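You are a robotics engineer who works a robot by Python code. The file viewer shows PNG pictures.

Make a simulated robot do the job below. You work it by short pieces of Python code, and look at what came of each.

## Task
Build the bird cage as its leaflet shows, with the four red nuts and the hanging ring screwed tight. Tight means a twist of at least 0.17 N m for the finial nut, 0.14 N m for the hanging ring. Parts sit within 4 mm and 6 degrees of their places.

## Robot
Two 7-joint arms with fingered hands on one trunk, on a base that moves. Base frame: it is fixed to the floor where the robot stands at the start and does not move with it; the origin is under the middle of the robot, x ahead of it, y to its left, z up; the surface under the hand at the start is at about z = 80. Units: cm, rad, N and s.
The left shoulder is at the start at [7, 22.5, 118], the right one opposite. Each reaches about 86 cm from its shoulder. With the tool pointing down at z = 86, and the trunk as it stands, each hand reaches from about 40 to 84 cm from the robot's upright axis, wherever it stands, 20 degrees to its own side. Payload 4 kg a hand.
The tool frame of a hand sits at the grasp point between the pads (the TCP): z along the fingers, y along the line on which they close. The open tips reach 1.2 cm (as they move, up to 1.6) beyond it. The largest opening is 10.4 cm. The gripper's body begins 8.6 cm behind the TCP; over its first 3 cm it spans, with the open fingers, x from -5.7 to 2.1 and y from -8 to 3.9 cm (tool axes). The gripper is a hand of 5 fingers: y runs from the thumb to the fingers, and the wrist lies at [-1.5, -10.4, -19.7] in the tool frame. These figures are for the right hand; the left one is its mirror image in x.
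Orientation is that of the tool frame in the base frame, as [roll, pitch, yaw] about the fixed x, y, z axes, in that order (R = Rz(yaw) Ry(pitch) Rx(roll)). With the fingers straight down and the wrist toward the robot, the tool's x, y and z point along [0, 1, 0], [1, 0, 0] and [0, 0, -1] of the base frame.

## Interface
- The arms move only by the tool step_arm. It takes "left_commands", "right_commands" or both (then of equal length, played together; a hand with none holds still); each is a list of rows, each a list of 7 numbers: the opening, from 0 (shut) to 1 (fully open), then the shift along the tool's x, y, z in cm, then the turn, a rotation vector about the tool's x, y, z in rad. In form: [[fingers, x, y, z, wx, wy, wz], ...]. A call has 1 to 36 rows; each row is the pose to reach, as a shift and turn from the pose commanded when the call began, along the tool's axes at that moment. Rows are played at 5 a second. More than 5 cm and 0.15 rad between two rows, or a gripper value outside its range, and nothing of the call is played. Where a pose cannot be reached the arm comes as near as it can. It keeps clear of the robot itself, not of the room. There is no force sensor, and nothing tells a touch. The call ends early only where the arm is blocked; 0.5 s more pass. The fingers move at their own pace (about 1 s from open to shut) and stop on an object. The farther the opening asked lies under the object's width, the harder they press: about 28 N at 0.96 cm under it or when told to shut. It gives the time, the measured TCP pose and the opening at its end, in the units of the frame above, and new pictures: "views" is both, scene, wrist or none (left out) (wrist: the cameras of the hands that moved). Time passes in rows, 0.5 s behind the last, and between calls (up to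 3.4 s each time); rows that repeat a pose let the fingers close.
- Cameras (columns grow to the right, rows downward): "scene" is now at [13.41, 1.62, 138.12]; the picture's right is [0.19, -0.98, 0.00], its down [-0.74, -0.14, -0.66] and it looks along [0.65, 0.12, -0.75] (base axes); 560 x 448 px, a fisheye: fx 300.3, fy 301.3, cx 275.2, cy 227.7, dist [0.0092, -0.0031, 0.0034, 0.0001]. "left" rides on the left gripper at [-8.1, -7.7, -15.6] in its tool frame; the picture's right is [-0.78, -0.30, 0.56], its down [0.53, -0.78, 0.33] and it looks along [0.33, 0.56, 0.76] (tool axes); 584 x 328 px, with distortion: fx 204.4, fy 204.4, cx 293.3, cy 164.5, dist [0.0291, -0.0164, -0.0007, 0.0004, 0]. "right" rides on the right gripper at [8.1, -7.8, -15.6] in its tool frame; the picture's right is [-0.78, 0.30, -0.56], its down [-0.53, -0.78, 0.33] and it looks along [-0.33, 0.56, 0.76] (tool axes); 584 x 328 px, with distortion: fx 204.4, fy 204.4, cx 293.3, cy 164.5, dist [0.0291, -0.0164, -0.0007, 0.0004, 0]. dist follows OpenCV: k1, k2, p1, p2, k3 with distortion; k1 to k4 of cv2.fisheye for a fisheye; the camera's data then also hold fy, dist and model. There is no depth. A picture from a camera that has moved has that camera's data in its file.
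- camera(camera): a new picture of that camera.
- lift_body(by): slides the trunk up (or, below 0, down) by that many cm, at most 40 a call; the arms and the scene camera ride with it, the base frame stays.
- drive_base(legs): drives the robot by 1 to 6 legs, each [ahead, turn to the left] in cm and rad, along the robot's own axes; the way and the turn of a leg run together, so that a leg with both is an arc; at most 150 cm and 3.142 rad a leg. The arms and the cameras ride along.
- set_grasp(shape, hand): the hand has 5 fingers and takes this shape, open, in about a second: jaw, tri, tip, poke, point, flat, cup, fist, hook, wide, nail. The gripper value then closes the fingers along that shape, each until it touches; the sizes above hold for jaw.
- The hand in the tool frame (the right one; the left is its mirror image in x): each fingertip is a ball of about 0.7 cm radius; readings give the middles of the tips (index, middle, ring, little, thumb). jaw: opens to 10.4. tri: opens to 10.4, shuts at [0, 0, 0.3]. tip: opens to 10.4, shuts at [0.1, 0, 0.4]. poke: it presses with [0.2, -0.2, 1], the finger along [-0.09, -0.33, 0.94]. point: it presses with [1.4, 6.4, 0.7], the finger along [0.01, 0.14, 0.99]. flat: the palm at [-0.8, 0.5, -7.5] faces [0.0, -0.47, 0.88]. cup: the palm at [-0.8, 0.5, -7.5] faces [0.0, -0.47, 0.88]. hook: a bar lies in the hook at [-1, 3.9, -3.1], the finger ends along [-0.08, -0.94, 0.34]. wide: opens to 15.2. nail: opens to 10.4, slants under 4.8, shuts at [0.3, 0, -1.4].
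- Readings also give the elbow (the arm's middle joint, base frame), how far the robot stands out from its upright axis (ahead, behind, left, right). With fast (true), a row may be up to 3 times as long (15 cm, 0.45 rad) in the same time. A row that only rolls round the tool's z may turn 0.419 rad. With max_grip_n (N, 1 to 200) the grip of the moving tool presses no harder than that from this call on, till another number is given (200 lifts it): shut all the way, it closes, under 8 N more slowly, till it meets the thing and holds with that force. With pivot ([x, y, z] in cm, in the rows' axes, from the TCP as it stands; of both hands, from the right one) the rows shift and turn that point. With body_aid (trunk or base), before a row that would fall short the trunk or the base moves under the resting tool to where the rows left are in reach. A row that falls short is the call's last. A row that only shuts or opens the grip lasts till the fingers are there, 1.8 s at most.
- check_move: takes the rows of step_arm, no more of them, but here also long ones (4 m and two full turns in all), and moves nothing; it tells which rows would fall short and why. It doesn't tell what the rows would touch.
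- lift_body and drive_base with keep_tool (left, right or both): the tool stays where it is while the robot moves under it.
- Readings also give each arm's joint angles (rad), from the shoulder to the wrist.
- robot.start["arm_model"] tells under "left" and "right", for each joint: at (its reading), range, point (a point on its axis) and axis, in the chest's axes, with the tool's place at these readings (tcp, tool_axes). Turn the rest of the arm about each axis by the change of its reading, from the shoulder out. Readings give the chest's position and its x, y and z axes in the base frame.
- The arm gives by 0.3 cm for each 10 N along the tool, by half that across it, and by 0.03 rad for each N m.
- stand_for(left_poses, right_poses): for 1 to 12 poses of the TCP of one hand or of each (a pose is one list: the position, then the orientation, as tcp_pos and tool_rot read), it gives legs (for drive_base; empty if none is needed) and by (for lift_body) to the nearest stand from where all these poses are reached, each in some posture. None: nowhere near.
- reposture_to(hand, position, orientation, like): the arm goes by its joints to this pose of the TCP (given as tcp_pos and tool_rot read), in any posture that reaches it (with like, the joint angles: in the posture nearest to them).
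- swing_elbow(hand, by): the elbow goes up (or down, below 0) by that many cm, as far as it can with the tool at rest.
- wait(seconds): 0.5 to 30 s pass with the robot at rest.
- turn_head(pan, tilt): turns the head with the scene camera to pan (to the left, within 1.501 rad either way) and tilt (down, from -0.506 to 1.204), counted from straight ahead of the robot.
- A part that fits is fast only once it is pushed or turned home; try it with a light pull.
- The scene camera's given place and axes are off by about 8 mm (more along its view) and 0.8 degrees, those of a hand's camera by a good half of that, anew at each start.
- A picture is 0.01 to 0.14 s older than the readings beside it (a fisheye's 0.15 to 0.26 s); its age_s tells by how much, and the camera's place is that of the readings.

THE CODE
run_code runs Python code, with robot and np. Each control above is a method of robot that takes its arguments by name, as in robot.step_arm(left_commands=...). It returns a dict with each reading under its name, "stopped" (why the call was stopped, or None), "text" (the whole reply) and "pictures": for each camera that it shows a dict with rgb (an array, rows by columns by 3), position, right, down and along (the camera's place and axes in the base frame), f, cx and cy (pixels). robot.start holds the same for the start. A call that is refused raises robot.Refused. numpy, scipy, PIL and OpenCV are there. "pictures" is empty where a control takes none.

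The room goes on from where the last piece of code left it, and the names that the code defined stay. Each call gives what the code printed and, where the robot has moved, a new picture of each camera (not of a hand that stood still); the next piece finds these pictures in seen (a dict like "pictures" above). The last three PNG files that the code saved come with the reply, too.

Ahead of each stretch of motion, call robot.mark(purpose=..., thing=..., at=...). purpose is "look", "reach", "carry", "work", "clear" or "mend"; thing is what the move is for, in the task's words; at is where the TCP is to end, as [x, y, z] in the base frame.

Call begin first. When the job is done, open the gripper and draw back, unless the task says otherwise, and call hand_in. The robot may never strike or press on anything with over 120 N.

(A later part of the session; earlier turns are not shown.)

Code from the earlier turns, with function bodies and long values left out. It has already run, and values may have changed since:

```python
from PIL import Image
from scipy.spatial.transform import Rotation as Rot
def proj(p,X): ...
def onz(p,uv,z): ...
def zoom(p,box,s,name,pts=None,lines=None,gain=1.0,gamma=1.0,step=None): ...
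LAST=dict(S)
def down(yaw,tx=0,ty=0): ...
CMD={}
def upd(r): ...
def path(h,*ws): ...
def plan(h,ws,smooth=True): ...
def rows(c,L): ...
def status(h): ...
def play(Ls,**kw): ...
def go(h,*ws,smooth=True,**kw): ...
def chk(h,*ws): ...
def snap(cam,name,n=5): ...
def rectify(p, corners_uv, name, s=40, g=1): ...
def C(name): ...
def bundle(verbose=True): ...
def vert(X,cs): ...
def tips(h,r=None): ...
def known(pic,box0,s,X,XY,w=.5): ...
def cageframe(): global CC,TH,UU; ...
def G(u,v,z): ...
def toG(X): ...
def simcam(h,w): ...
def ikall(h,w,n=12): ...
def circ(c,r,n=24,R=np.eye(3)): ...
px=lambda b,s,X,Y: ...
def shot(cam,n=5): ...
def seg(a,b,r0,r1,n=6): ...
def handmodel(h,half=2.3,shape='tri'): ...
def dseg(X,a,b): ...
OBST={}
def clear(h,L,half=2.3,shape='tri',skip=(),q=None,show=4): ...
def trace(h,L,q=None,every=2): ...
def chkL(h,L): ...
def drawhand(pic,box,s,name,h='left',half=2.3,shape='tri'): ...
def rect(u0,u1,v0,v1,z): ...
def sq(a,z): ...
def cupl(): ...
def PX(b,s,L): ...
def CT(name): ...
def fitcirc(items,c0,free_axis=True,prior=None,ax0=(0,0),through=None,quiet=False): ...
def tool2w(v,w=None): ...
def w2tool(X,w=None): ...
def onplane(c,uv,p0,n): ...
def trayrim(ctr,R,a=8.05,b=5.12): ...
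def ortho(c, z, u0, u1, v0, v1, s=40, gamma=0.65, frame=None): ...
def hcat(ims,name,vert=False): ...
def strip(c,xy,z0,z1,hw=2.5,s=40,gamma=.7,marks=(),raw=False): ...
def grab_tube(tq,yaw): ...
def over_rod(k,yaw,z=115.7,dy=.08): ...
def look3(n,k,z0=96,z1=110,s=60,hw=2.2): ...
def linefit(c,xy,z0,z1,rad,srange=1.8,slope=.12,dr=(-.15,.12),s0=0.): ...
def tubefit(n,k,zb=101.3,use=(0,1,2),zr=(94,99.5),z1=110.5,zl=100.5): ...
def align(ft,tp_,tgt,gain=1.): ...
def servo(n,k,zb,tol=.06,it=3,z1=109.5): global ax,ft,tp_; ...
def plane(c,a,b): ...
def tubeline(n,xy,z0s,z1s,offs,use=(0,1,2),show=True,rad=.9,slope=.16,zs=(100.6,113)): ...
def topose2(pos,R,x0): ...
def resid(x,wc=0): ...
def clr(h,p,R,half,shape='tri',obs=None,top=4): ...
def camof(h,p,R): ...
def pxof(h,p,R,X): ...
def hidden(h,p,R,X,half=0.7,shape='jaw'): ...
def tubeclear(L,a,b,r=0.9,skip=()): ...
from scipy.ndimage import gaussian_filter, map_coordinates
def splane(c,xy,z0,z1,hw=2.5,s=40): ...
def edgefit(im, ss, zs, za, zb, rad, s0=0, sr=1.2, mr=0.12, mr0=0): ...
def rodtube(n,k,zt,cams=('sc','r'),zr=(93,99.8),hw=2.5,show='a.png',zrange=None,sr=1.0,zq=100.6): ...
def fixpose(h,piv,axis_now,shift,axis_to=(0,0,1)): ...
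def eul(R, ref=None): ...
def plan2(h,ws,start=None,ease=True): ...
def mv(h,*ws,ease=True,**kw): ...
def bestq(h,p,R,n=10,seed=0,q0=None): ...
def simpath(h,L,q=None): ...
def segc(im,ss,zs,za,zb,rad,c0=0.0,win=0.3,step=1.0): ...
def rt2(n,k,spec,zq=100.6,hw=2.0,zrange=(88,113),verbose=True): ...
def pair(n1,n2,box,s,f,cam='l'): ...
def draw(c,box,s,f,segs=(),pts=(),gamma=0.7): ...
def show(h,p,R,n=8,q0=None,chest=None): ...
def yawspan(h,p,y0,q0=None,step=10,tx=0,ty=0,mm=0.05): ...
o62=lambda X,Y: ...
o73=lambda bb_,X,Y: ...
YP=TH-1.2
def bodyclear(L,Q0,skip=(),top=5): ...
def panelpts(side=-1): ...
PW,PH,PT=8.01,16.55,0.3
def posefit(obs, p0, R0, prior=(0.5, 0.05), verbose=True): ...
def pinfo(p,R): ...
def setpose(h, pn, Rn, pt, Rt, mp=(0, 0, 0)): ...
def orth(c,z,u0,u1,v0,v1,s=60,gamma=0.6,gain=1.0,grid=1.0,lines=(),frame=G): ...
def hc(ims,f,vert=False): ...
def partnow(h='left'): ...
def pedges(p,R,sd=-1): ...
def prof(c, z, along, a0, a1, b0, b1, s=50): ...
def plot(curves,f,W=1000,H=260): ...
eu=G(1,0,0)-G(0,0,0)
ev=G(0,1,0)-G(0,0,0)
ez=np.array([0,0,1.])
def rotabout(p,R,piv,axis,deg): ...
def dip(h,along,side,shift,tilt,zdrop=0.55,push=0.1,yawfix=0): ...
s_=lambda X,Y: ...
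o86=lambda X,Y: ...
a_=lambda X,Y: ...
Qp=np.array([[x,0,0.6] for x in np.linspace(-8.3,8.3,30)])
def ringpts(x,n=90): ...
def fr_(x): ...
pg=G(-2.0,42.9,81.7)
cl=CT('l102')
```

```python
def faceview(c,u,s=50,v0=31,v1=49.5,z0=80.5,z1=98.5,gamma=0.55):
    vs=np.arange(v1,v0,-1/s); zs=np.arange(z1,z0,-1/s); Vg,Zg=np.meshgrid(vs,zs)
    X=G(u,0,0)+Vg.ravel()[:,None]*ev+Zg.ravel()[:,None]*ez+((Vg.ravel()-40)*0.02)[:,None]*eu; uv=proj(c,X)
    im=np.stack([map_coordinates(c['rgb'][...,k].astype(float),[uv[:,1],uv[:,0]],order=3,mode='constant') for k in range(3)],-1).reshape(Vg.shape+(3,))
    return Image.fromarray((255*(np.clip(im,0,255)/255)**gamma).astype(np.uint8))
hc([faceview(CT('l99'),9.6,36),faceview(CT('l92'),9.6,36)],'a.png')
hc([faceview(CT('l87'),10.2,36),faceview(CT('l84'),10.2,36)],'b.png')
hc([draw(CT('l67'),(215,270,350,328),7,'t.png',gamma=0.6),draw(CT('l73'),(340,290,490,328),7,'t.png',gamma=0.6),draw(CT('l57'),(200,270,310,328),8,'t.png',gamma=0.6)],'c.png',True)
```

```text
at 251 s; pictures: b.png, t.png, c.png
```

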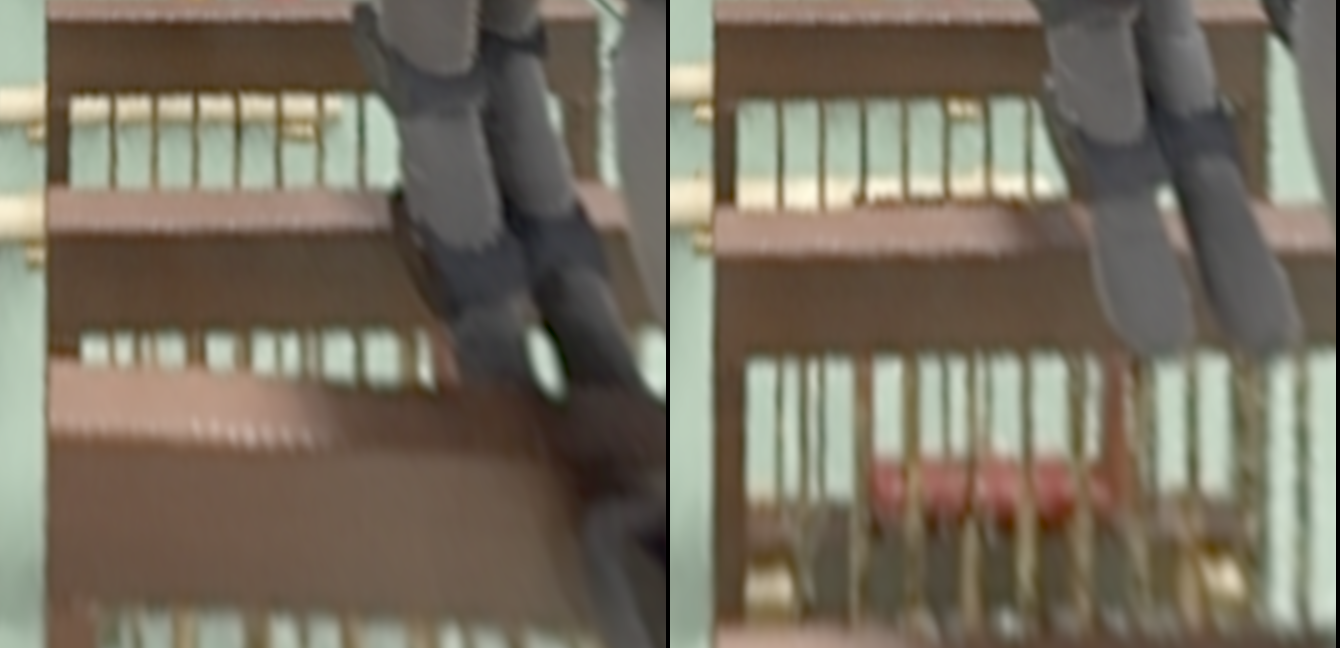

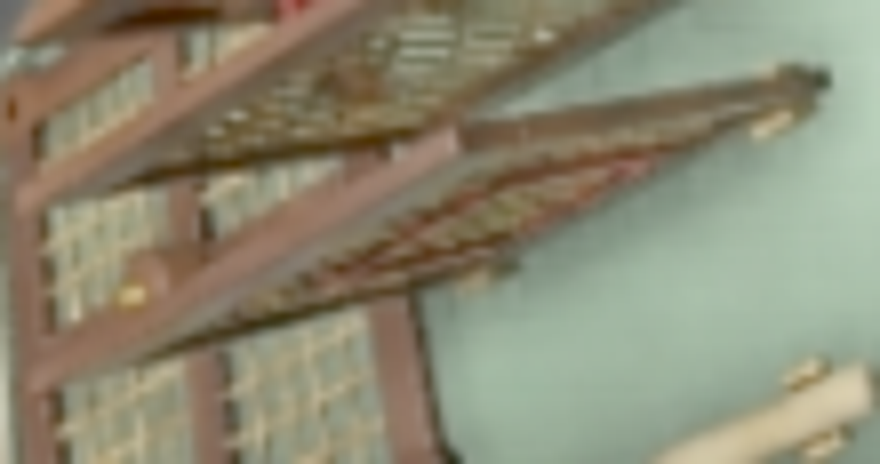

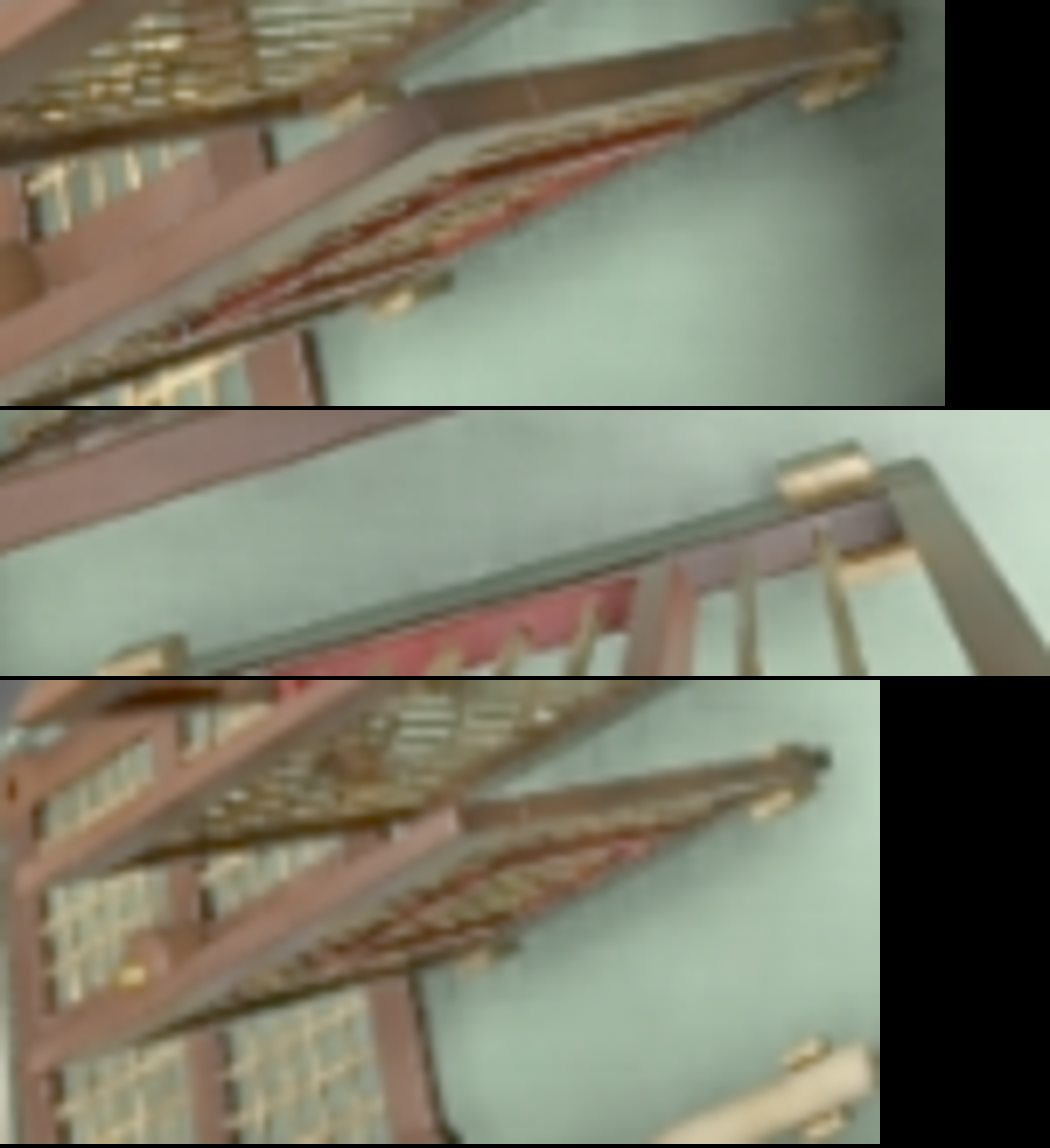

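```python
hc([faceview(CT('l99'),9.75,36),faceview(CT('l92'),9.75,36)],'a.png')
hc([draw(CT('l102'),(255,25,370,135),9,'b.png',gamma=0.9)],'b.png')
hc([draw(CT('l96'),(250,0,400,140),7,'c.png',gamma=0.9)],'c.png')
```

```text
at 251 s; pictures: a.png, b.png, c.png
```

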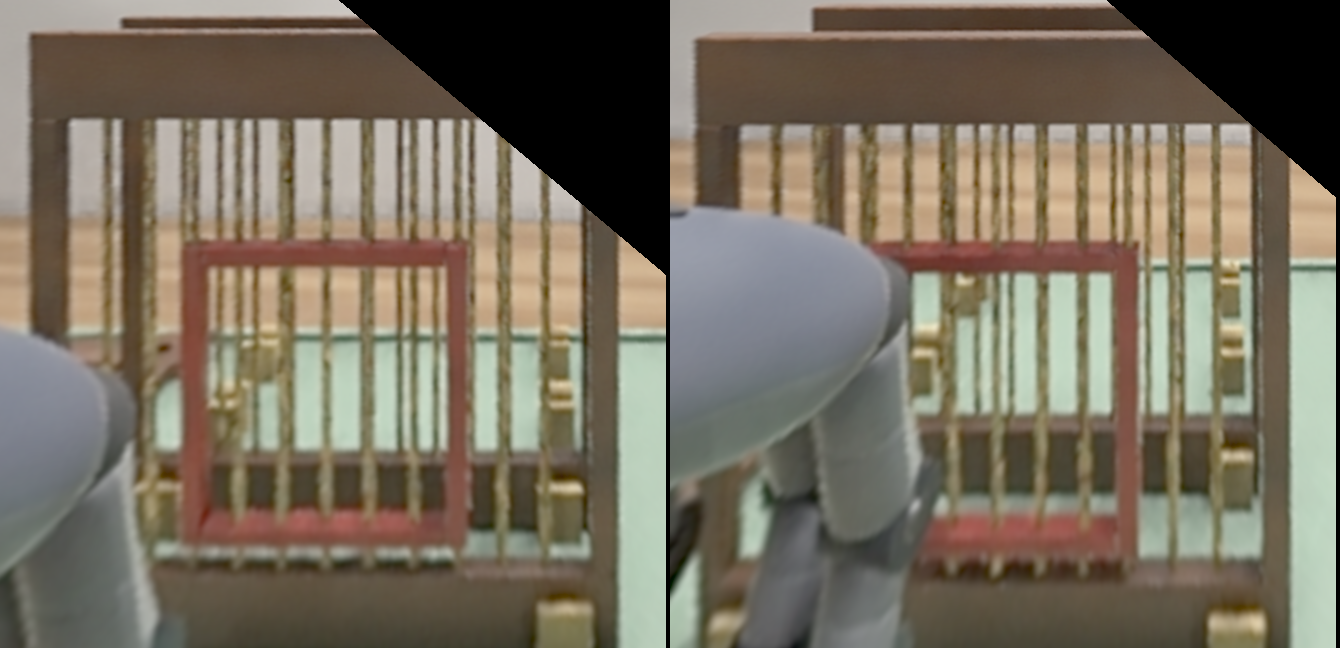

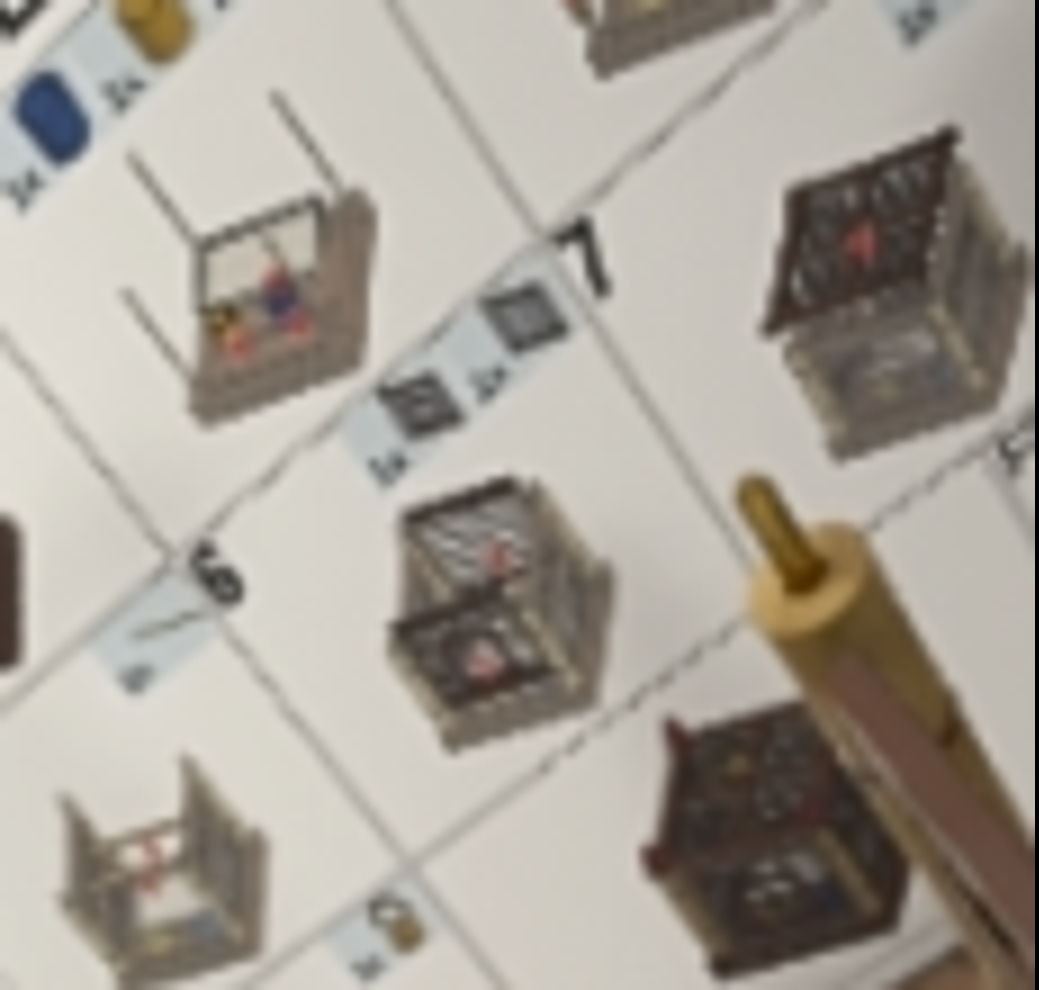

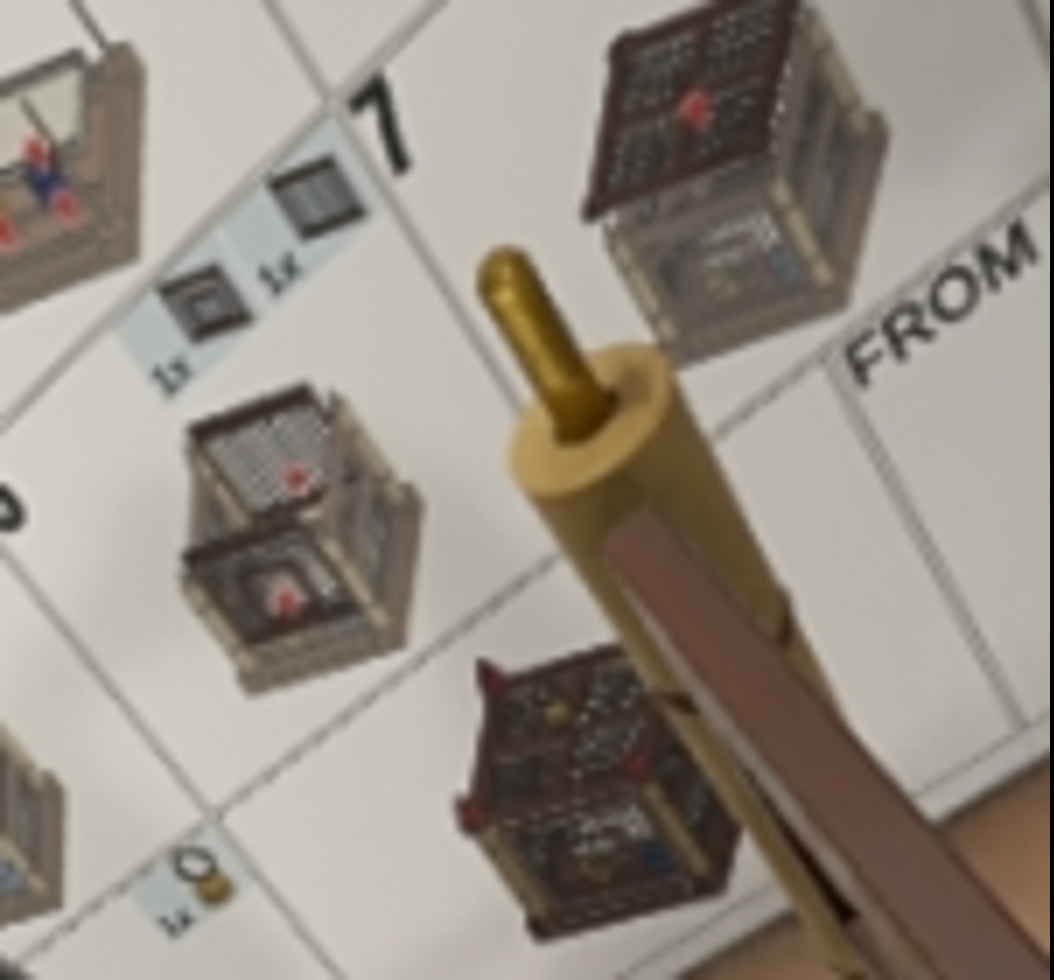

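```python
L=plan2('left',[dict(p=G(2,12,105),v=4),dict(p=G(8,32,104),v=4.3),dict(p=G(9.95,40.2,101),yaw=YP,tx=-2.5,o=0.17,v=2.8)])
clear('left',L,1.0,'tri'); t=robot.check_move(left_commands=rows(CMD['left'],L))['text']; print(t)
if t.startswith('every row'):
    robot.mark(purpose='reach',thing='door panel',at=list(map(float,G(9.95,40.2,96.7))))
    play({'left':L+[L[-1]]}); snap('left','l103'); cl=CT('l103')
    hc([orth(cl,97.5,8.5,15.5,30.5,45,70,gamma=0.6,grid=0.5)],'a.png')
    plot([('v33',prof(cl,97.5,'v',32.5,34,8.6,15.4)),('v38',prof(cl,97.5,'v',37,38.5,8.6,15.4)),('end w1',prof(cl,97.5,'u',9.7,9.95,31,33.5))],'b.png',W=1300,H=200)
```

```text
ik err 0.0 margin 0.07 q [ 1.38  1.77 -1.79  2.38  0.56 -1.14  1.54] elbow [ 30.58  50.15 130.17] [('w1', 2.2, 11, (0.0, -1.0, 0.0)), ('w2', 3.4, 11, (1.0, 1.0, 0.0)), ('pL', 5.0, 1, (1.0, 1.0, 0.0)), ('rodFL', 7.0, 3, (-1.0, 1.0, 0.0))]
every row is in reach
left fingertips at the last pose, as now bent (base frame): [[62.3, 29.2, 100.8], [61.8, 31.0, 100.8], [58.7, 31.6, 106.7], [58.3, 32.7, 107.3], [58.7, 29.0, 100.7]]
left t 254.4 cmd [ 60.42  29.49 101.    18.29  -2.5    0.     0.17] | err [-0.03  0.05  0.1 ] rot [-0.    0.   -0.12] open 1.87 q [ 1.61  1.79 -1.97  2.38  0.58 -1.18  1.48] elb [29.6, 50.31, 128.18]
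at 254 s; pictures: scene, left, a.png, b.png
```

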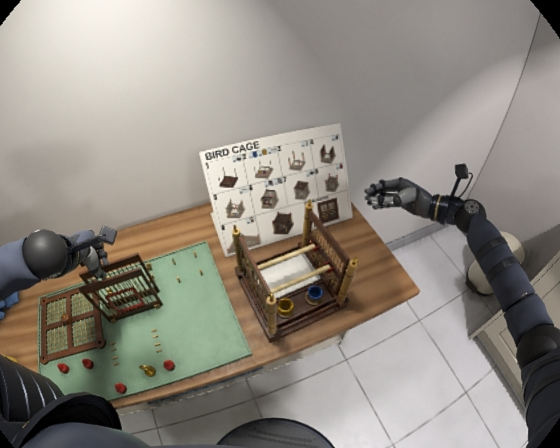

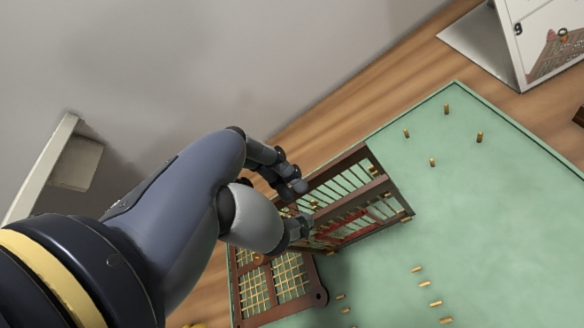

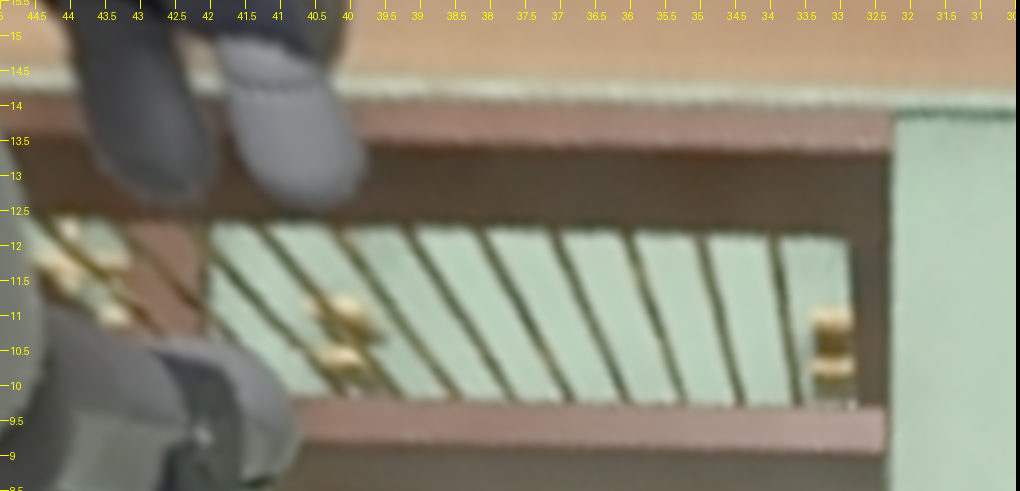

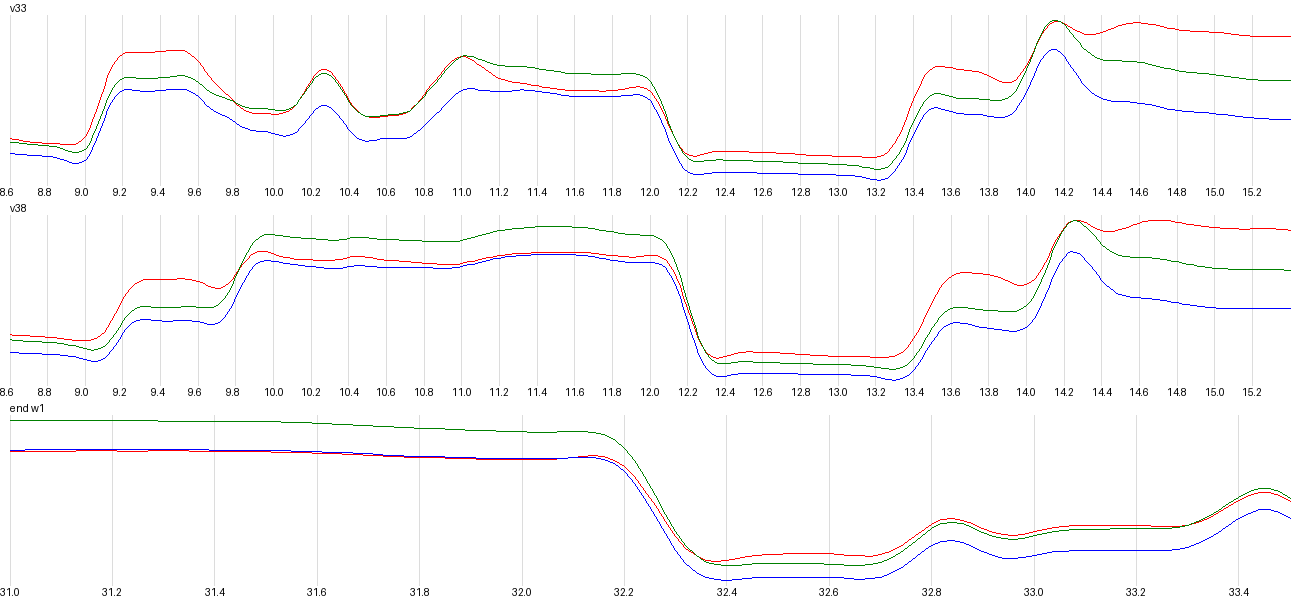

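```python
pg=G(9.56,40.3,96.72)
mv('left',dict(p=pg+[0,0,2.3],v=1.5),dict(p=pg,v=1.3),dict(o=0.0),max_grip_n=14,ease=False)
print(LAST['left_fingertips'])
for k in list(OBST):
    if k.startswith('w1'): del OBST[k]
for i,z in enumerate((97.2,93,89)): OBST['w2_%d'%(4*i)]=(G(14,48.2,z),G(13.7,32.3,z),0.35)
L=plan2('left',[dict(d=[0,0,2.6],v=0.9),dict(p=G(9.3,34,106),v=3.2),dict(p=G(7,24,118),v=4),dict(p=G(0,12,119.3),yaw=TH,v=4),dict(p=G(-8.5,1.5,118.5),v=3.5),dict(p=G(-9.2,0,117.2),v=1)])
bodyclear(L[2:],panelpts(0)); t=robot.check_move(left_commands=rows(CMD['left'],L))['text']; print(len(L),t,simpath('left',L))
if t.startswith('every row') and LAST['left_opening']>0.1:
    robot.mark(purpose='carry',thing='door panel',at=list(map(float,G(-9.2,0,97.2))))
    play({'left':L+[L[-1]]}); print(LAST['left_fingertips'])
    snap('left','l104'); snap('scene','sc104')
    zoom(CT('l104'),(270,110,450,270),6,'a.png',gamma=0.6)
```

```text
left t 256.8 cmd [60.02 29.45 96.72 18.29 -2.5   0.    0.  ] | err [0.03 0.15 0.23] rot [-0.    0.   -0.12] open 1.02 q [ 1.53  1.73 -2.08  2.33  0.42 -1.11  1.63] elb [31.48, 49.96, 128.5]
[[-0.99, 0.94, 0.28], [0.95, 0.99, 0.35], [2.52, -0.71, -6.28], [3.56, -0.78, -6.64], [-0.06, -0.74, 0.09]]
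[('rodNL', (1.3, 16)), ('rodNR', (1.3, 17)), ('onNR', (3.0, 17)), ('onNL', (3.0, 17)), ('pR', (3.5, 17))]
20 every row is in reach
left fingertips at the last pose, as now bent (base frame): [[57.0, -15.2, 117.1], [56.4, -13.5, 117.1], [54.0, -12.7, 123.5], [53.6, -11.6, 124.0], [55.1, -15.0, 117.2]] (np.float64(0.0), 0.07, 0.56, array([ 2.18,  0.1 , -1.91,  1.9 ,  1.57, -1.62,  2.32]))
left t 261.2 cmd [ 55.78 -14.8  117.2   19.49  -2.5    0.     0.  ] | err [0.03 0.1  0.09] rot [0.09 0.09 0.06] open 0.95 q [ 2.08  0.14 -1.83  1.91  1.5  -1.73  2.32] elb [53.56, 11.45, 145.58]
[[-0.79, 1.01, 0.34], [0.95, 0.99, 0.35], [2.5, -0.45, -6.5], [3.71, -0.54, -7.0], [-0.06, -0.74, 0.09]]
at 261 s; pictures: scene, left, a.png
```

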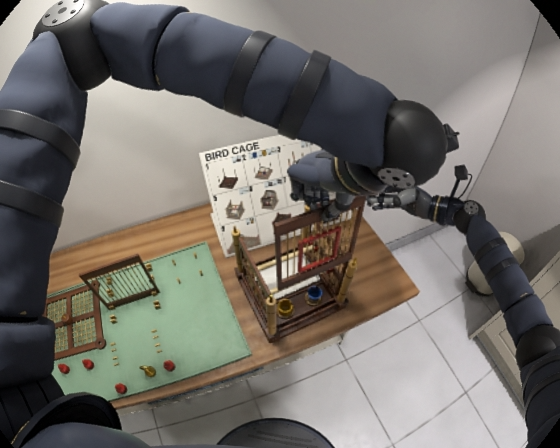

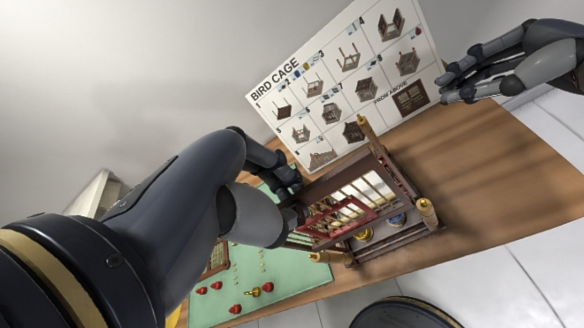

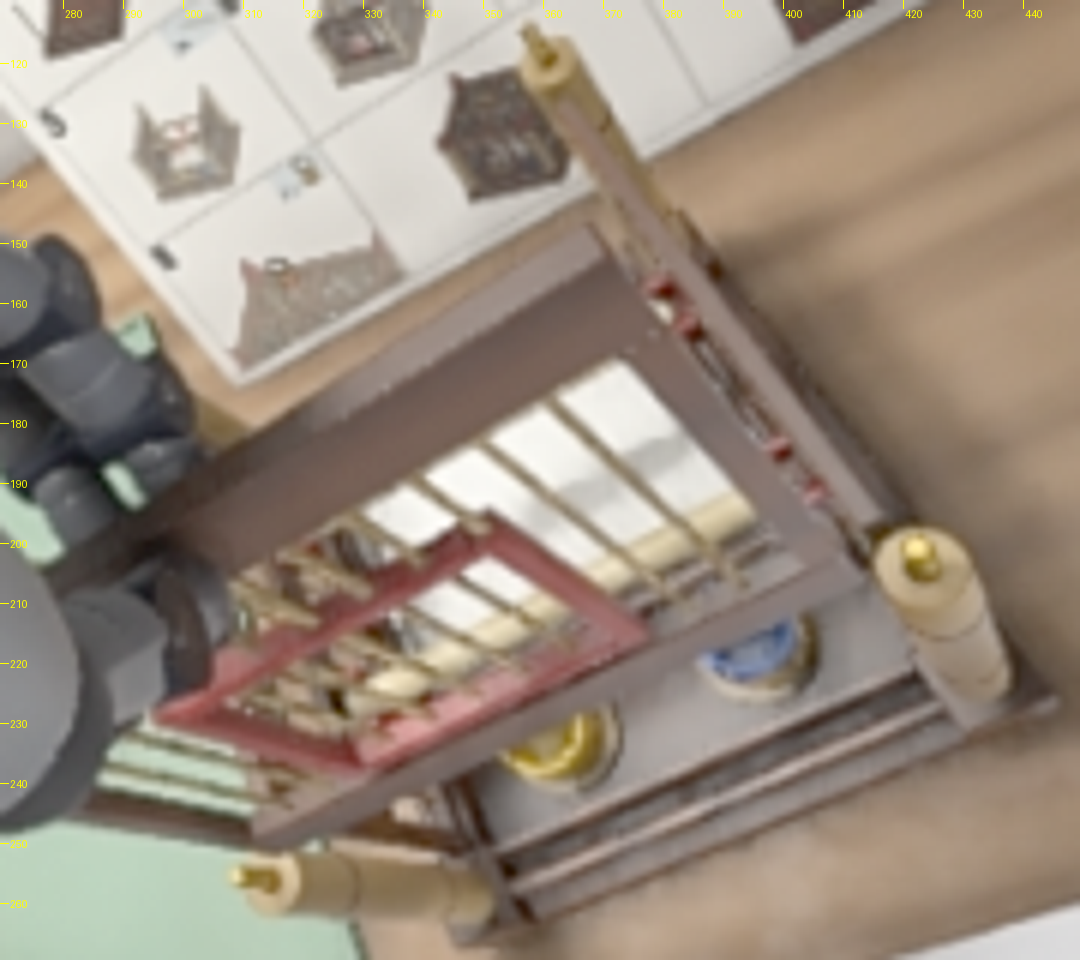

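```python
cl=CT('l104'); a_=lambda X,Y:px((270,110),6,X,Y)
w=CMD['left']; R0=down(TH); p0=w[:3]+[0,0,0.76]
obL=[(cl,(-PW,PT,0),a_(590,222),1),(cl,(-PW,-PT,0),a_(611,252),1),(cl,(-PW,-PT,PH),a_(866,575),1),(cl,(PW,-PT,PH),a_(283,847),.7),(cl,((-PW,PT,0),(PW,PT,0)),a_(260,424),1),(cl,((-PW,PT,0),(PW,PT,0)),a_(60,564),1),(cl,((-PW,-PT,PH),(PW,-PT,PH)),a_(550,721),1)]
p2,R2=posefit(obL,p0,R0,(0.1,0.1)); pinfo(p2,R2)
PINH=((p2-w[:3])@down(*w[3:6]),down(*w[3:6]).T@R2); print(PINH[0],np.degrees(Rot.from_matrix(PINH[1]).as_rotvec()))
print('NR tip',toG(onz(cl,a_(919,548),100.6)),'NL tip',toG(onz(cl,a_(238,877),100.6)))
hc([orth(cl,83.35,-12,-5,-12,12,45,gamma=0.7,gain=1.3,lines=pedges(p2,R2))],'a.png')
plot([('right',prof(cl,83.35,'v',-7,-4,-11,-7.6)),('left',prof(cl,83.35,'v',3,6,-11,-7.6))],'b.png',H=200)
```

```text
res [-0.1 -0.3  0.1  0.3  0.2 -0.6 -0.4  0.5  0.9 -0.8  0.1]
top-x [ -9.02  -7.93 118.23]  top+x [ -8.85   8.08 117.72]  bot-x [ -9.65  -8.45 101.7 ]  bot+x [ -9.48   7.56 101.19]  
[ 0.07  0.3  -0.77] [ 4.68 -1.82  0.61]
NR tip [ -9.7   -9.63 100.6 ] NL tip [ -9.75   9.33 100.6 ]
at 261 s; pictures: a.png, b.png
```

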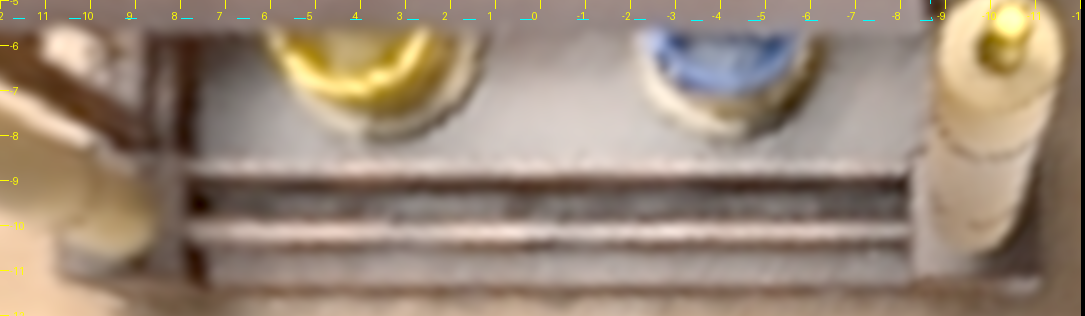

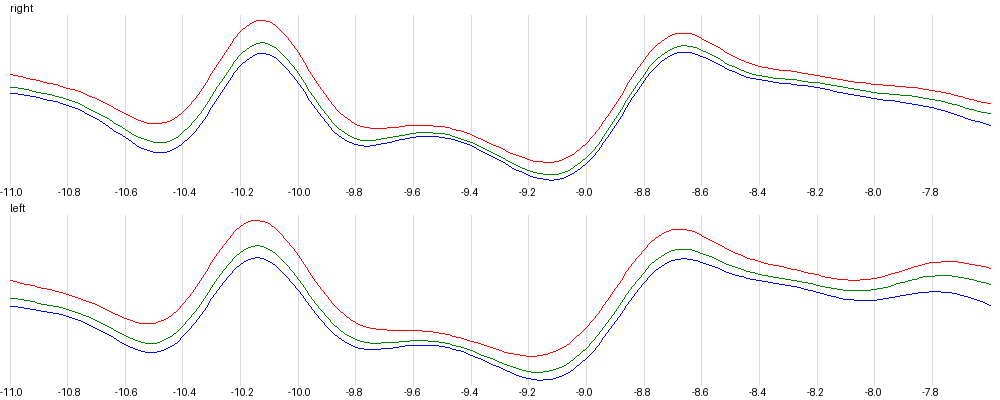

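```python
Rt=Rot.from_rotvec(np.radians(1.1)*np.cross(ez,ev)).as_matrix()@down(TH)
pt=G(-9.35,-0.25,84.1)-Rt@np.array([0,0,PH])
w1=setpose('left',p2,R2,pt+[0,0,16.6],Rt); w2=setpose('left',p2,R2,pt,Rt)
mv('left',dict(w1,v=0.5,w=1.5),dict(w2,v=2.2),dict(n=1))
snap('left','l105'); snap('scene','sc105'); p,R=partnow(); pinfo(p,R)
cl=CT('l105')
hc([orth(cl,83.35,-12.5,-6.5,-12,12,45,gamma=0.7,gain=1.4,lines=pedges(p,R)),orth(cl,83.35,-12,-7,-11.5,-5,110,gamma=0.7,gain=1.5,grid=0.5)],'a.png',True)
plot([('right',prof(cl,83.35,'v',-7.6,-4,-11.6,-8.2)),('left',prof(cl,83.35,'v',3,7,-11.6,-8.2)),('right panel edge',prof(cl,83.35,'u',-9.3,-8.6,-9.2,-7.2)),('right block face',prof(cl,83.35,'u',-11,-10.4,-9.2,-7.2))],'b.png',H=220)
```

```text
left t 263.9 cmd [ 55.41 -14.92  99.86  20.18  -4.68   0.69   0.  ] | err [0.01 0.02 0.03] rot [ 0.09 -0.09 -0.23] open 0.88 q [ 1.74 -0.   -2.08  1.86  1.18 -1.64  2.56] elb [55.69, 6.2, 134.28]
top-x [ -9.35  -7.94 100.8 ]  top+x [ -9.35   8.08 100.49]  bot-x [-9.35 -8.26 84.25]  bot+x [-9.35  7.76 83.95]
at 264 s; pictures: scene, left, a.png, b.png
```

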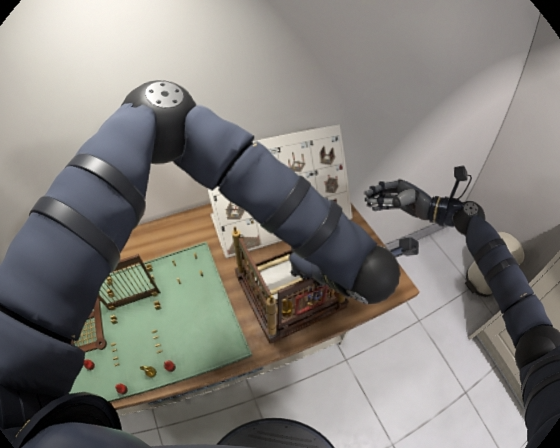

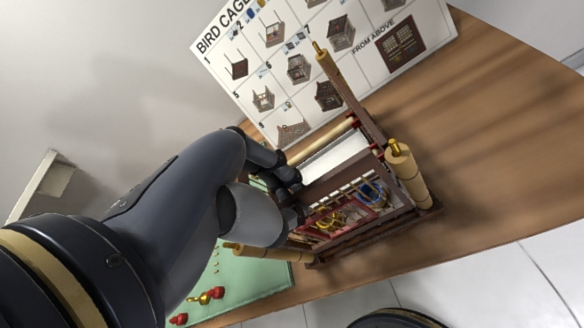

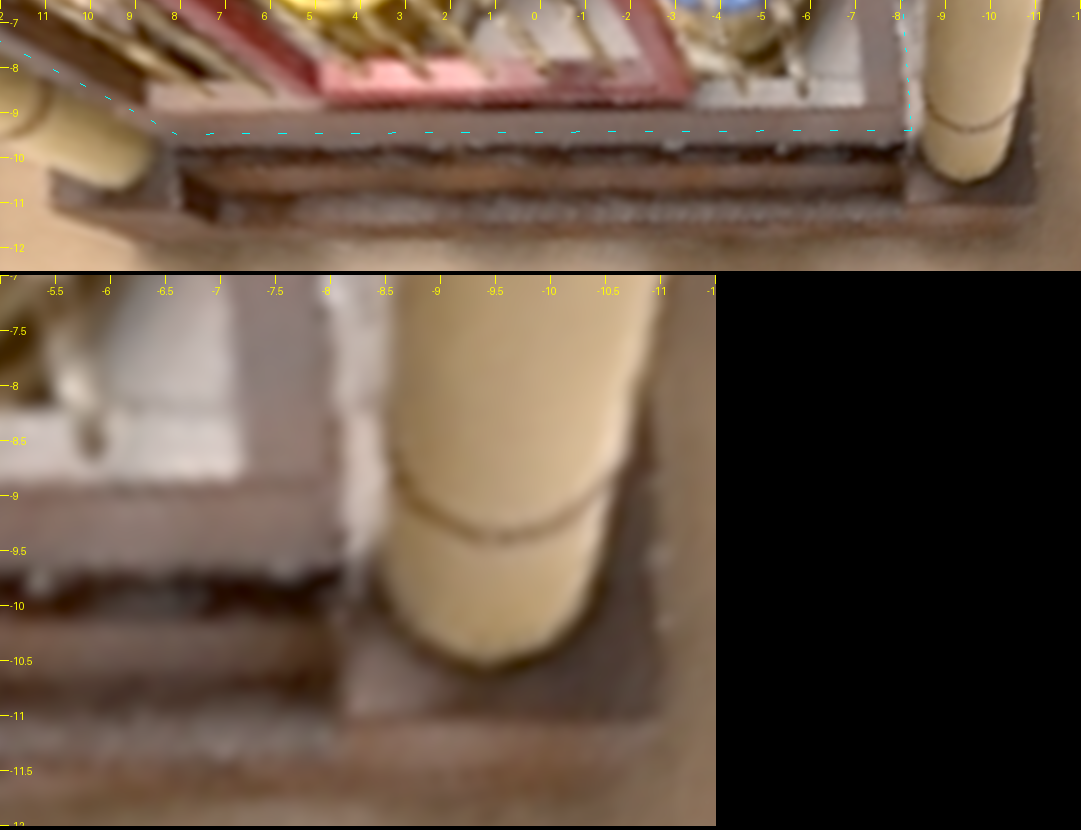

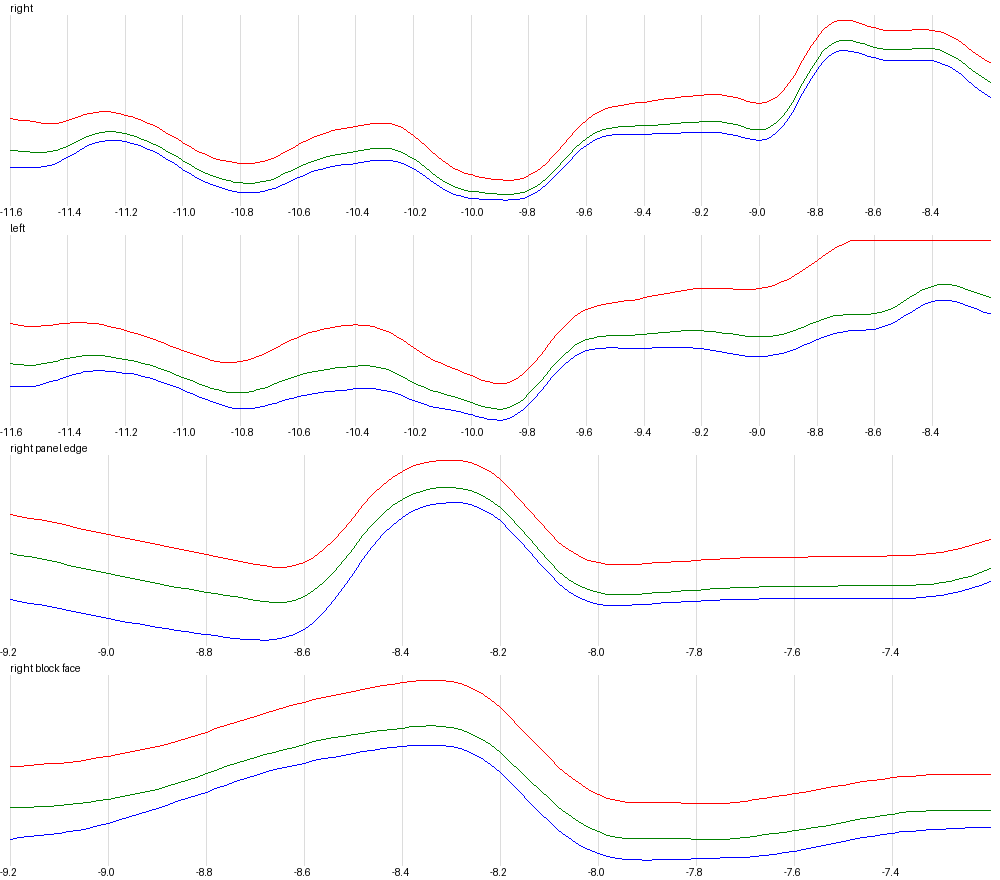

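```python
def refit(n,obs,prior=(0.1,0.1)):
    global PINH
    p,R=partnow(); cl=CT(n); p2,R2=posefit([(cl,)+o for o in obs],p,R,prior); w=CMD['left']
    PINH=((p2-w[:3])@down(*w[3:6]),down(*w[3:6]).T@R2); return p2,R2
p,R=partnow(); top=p.copy()
# the panel has turned about the pinch by 1 degree: book that, then undo it with the hand
p_,R_=rotabout(p,R,CMD['left'][:3],ev,1.0); w=CMD['left']; PINH=((p_-w[:3])@down(*w[3:6]),down(*w[3:6]).T@R_); pinfo(*partnow())
Rt=Rot.from_rotvec(np.radians(1.1)*np.cross(ez,ev)).as_matrix()@down(TH)
pt=G(-9.33,-0.19,83.95)-Rt@np.array([0,0,PH])
mv('left',dict(setpose('left',p_,R_,pt,Rt),n=2),dict(n=1),ease=False)
snap('left','l106'); p,R=partnow(); pinfo(p,R); cl=CT('l106')
hc([orth(cl,83.35,-12.5,-6.5,-12,12,45,gamma=0.7,gain=1.4,lines=pedges(p,R)),orth(cl,83.35,-12,-7,-11.5,-5,110,gamma=0.7,gain=1.5,grid=0.5)],'a.png',True)
plot([('right',prof(cl,83.35,'v',-7.6,-4,-11.6,-8.2)),('left',prof(cl,83.35,'v',3,7,-11.6,-8.2)),('block outer',prof(cl,83.35,'v',-9,-8.4,-11.6,-8.2))],'b.png',H=220)
```

```text
top-x [ -9.33  -7.94 100.8 ]  top+x [ -9.34   8.08 100.49]  bot-x [-9.62 -8.26 84.25]  bot+x [-9.63  7.76 83.94]  
left t 264.5 cmd [ 55.41 -14.86  99.71  20.19  -5.68   0.68   0.  ] | err [-0.03  0.05 -0.07] rot [-0.11 -0.01 -0.24] open 0.88 q [ 1.74 -0.01 -2.09  1.87  1.17 -1.65  2.58] elb [55.96, 5.64, 134.22]
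top-x [ -9.33  -7.88 100.65]  top+x [ -9.33   8.14 100.34]  bot-x [-9.33 -8.2  84.1 ]  bot+x [-9.33  7.82 83.8 ]
at 265 s; pictures: scene, a.png, b.png
```

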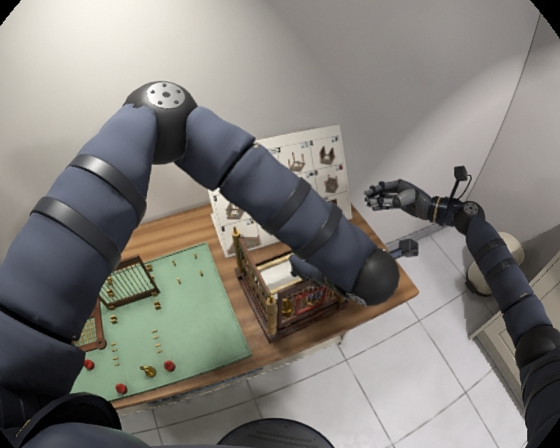

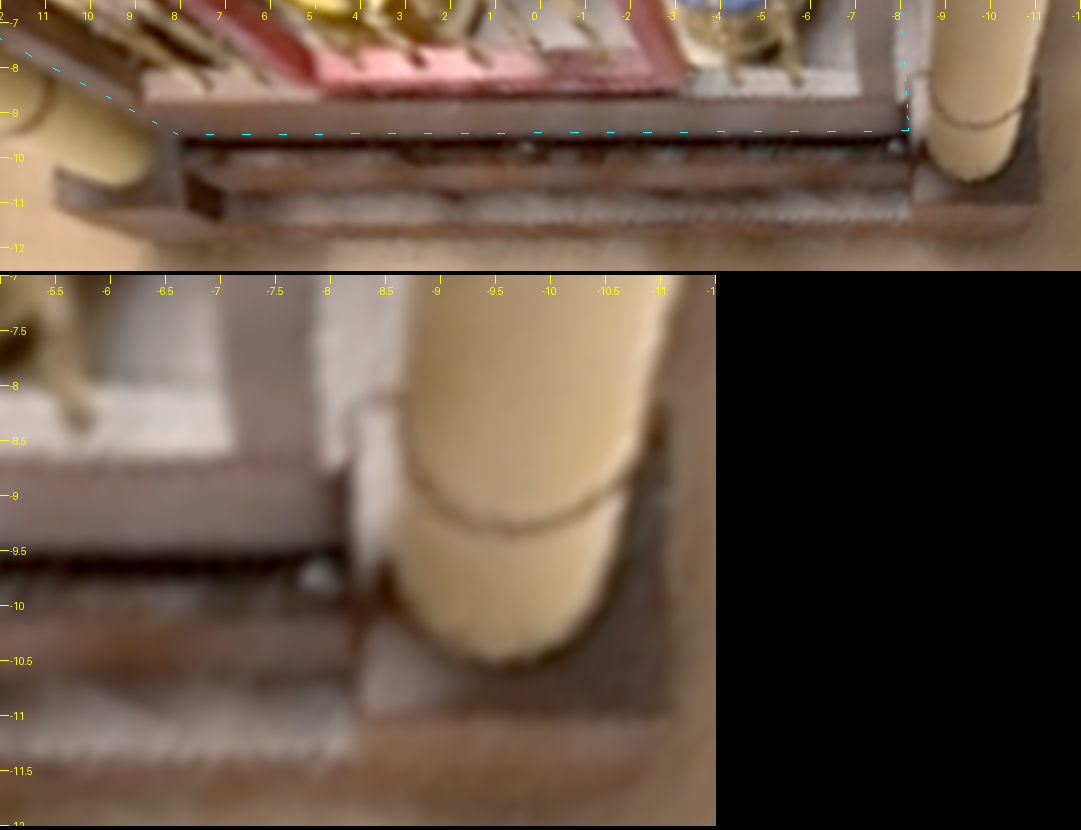

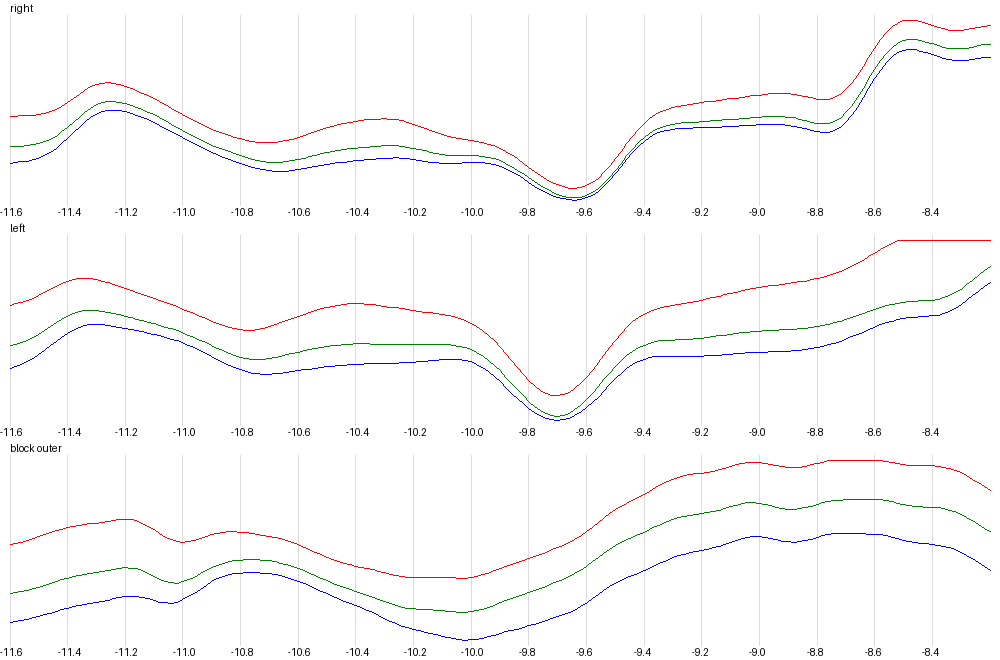

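```python
dip('left',ev,eu,-0.13*ev+0.02*eu,1.1,zdrop=0.4,push=0.08)
snap('left','l107'); p,R=partnow(); pinfo(p,R); cl=CT('l107')
hc([orth(cl,83.35,-12.5,-6.5,-12,12,45,gamma=0.7,gain=1.4,lines=pedges(p,R)),orth(cl,83.35,-12,-7,-11.5,-5,110,gamma=0.7,gain=1.5,grid=0.5)],'a.png',True)
```

```text
left t 266.4 cmd [ 55.56 -15.21  98.71  20.19  -5.69   1.78   0.  ] | err [-0.06  0.05  0.13] rot [-0.17 -0.2  -0.24] open 0.88 q [ 1.7  -0.02 -2.08  1.83  1.15 -1.68  2.55] elb [55.85, 5.62, 133.01]
top-x [-9.31 -8.28 99.5 ]  top+x [-9.31  7.74 99.5 ]  bot-x [-9.31 -8.28 82.95]  bot+x [-9.31  7.74 82.95]
at 266 s; pictures: scene, left, a.png
```

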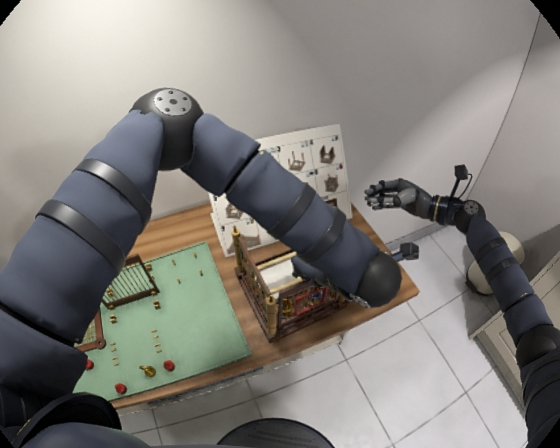

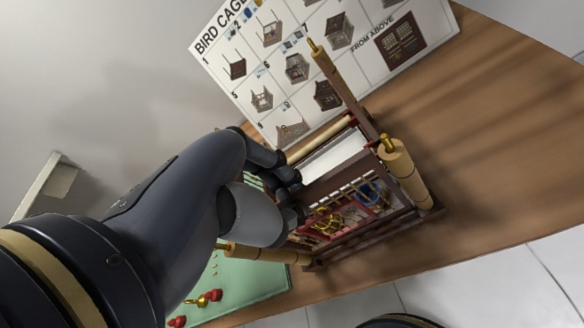

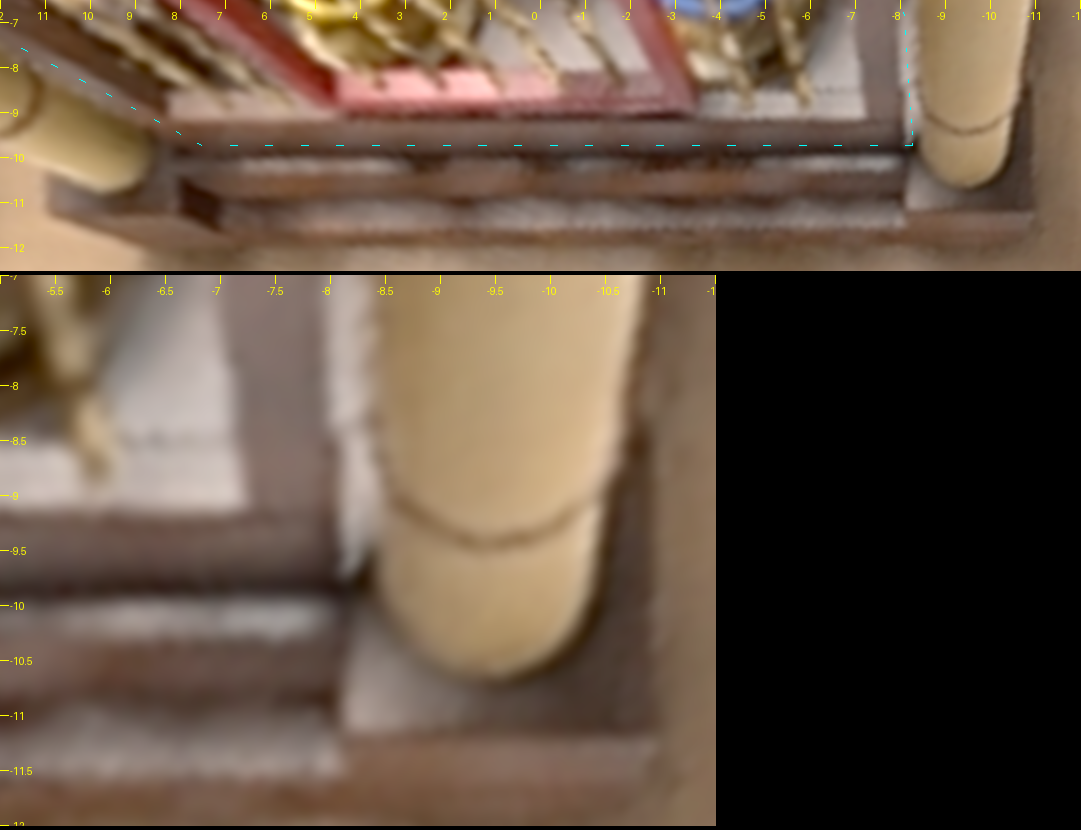

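```python
mv('left',dict(d=-0.02*eu+0.08*ev+[0,0,-1.2],v=0.5),dict(z=97.14,v=0.2),ease=False)
```

```text
left t 267.8 cmd [ 55.51 -15.14  97.14  20.19  -5.69   1.78   0.  ] | err [-0.1   0.1   0.39] rot [-0.09  0.07 -0.12] open 0.92 q [ 1.67 -0.02 -2.09  1.81  1.12 -1.67  2.56] elb [55.86, 5.67, 131.74]
at 268 s; pictures: scene, left
```

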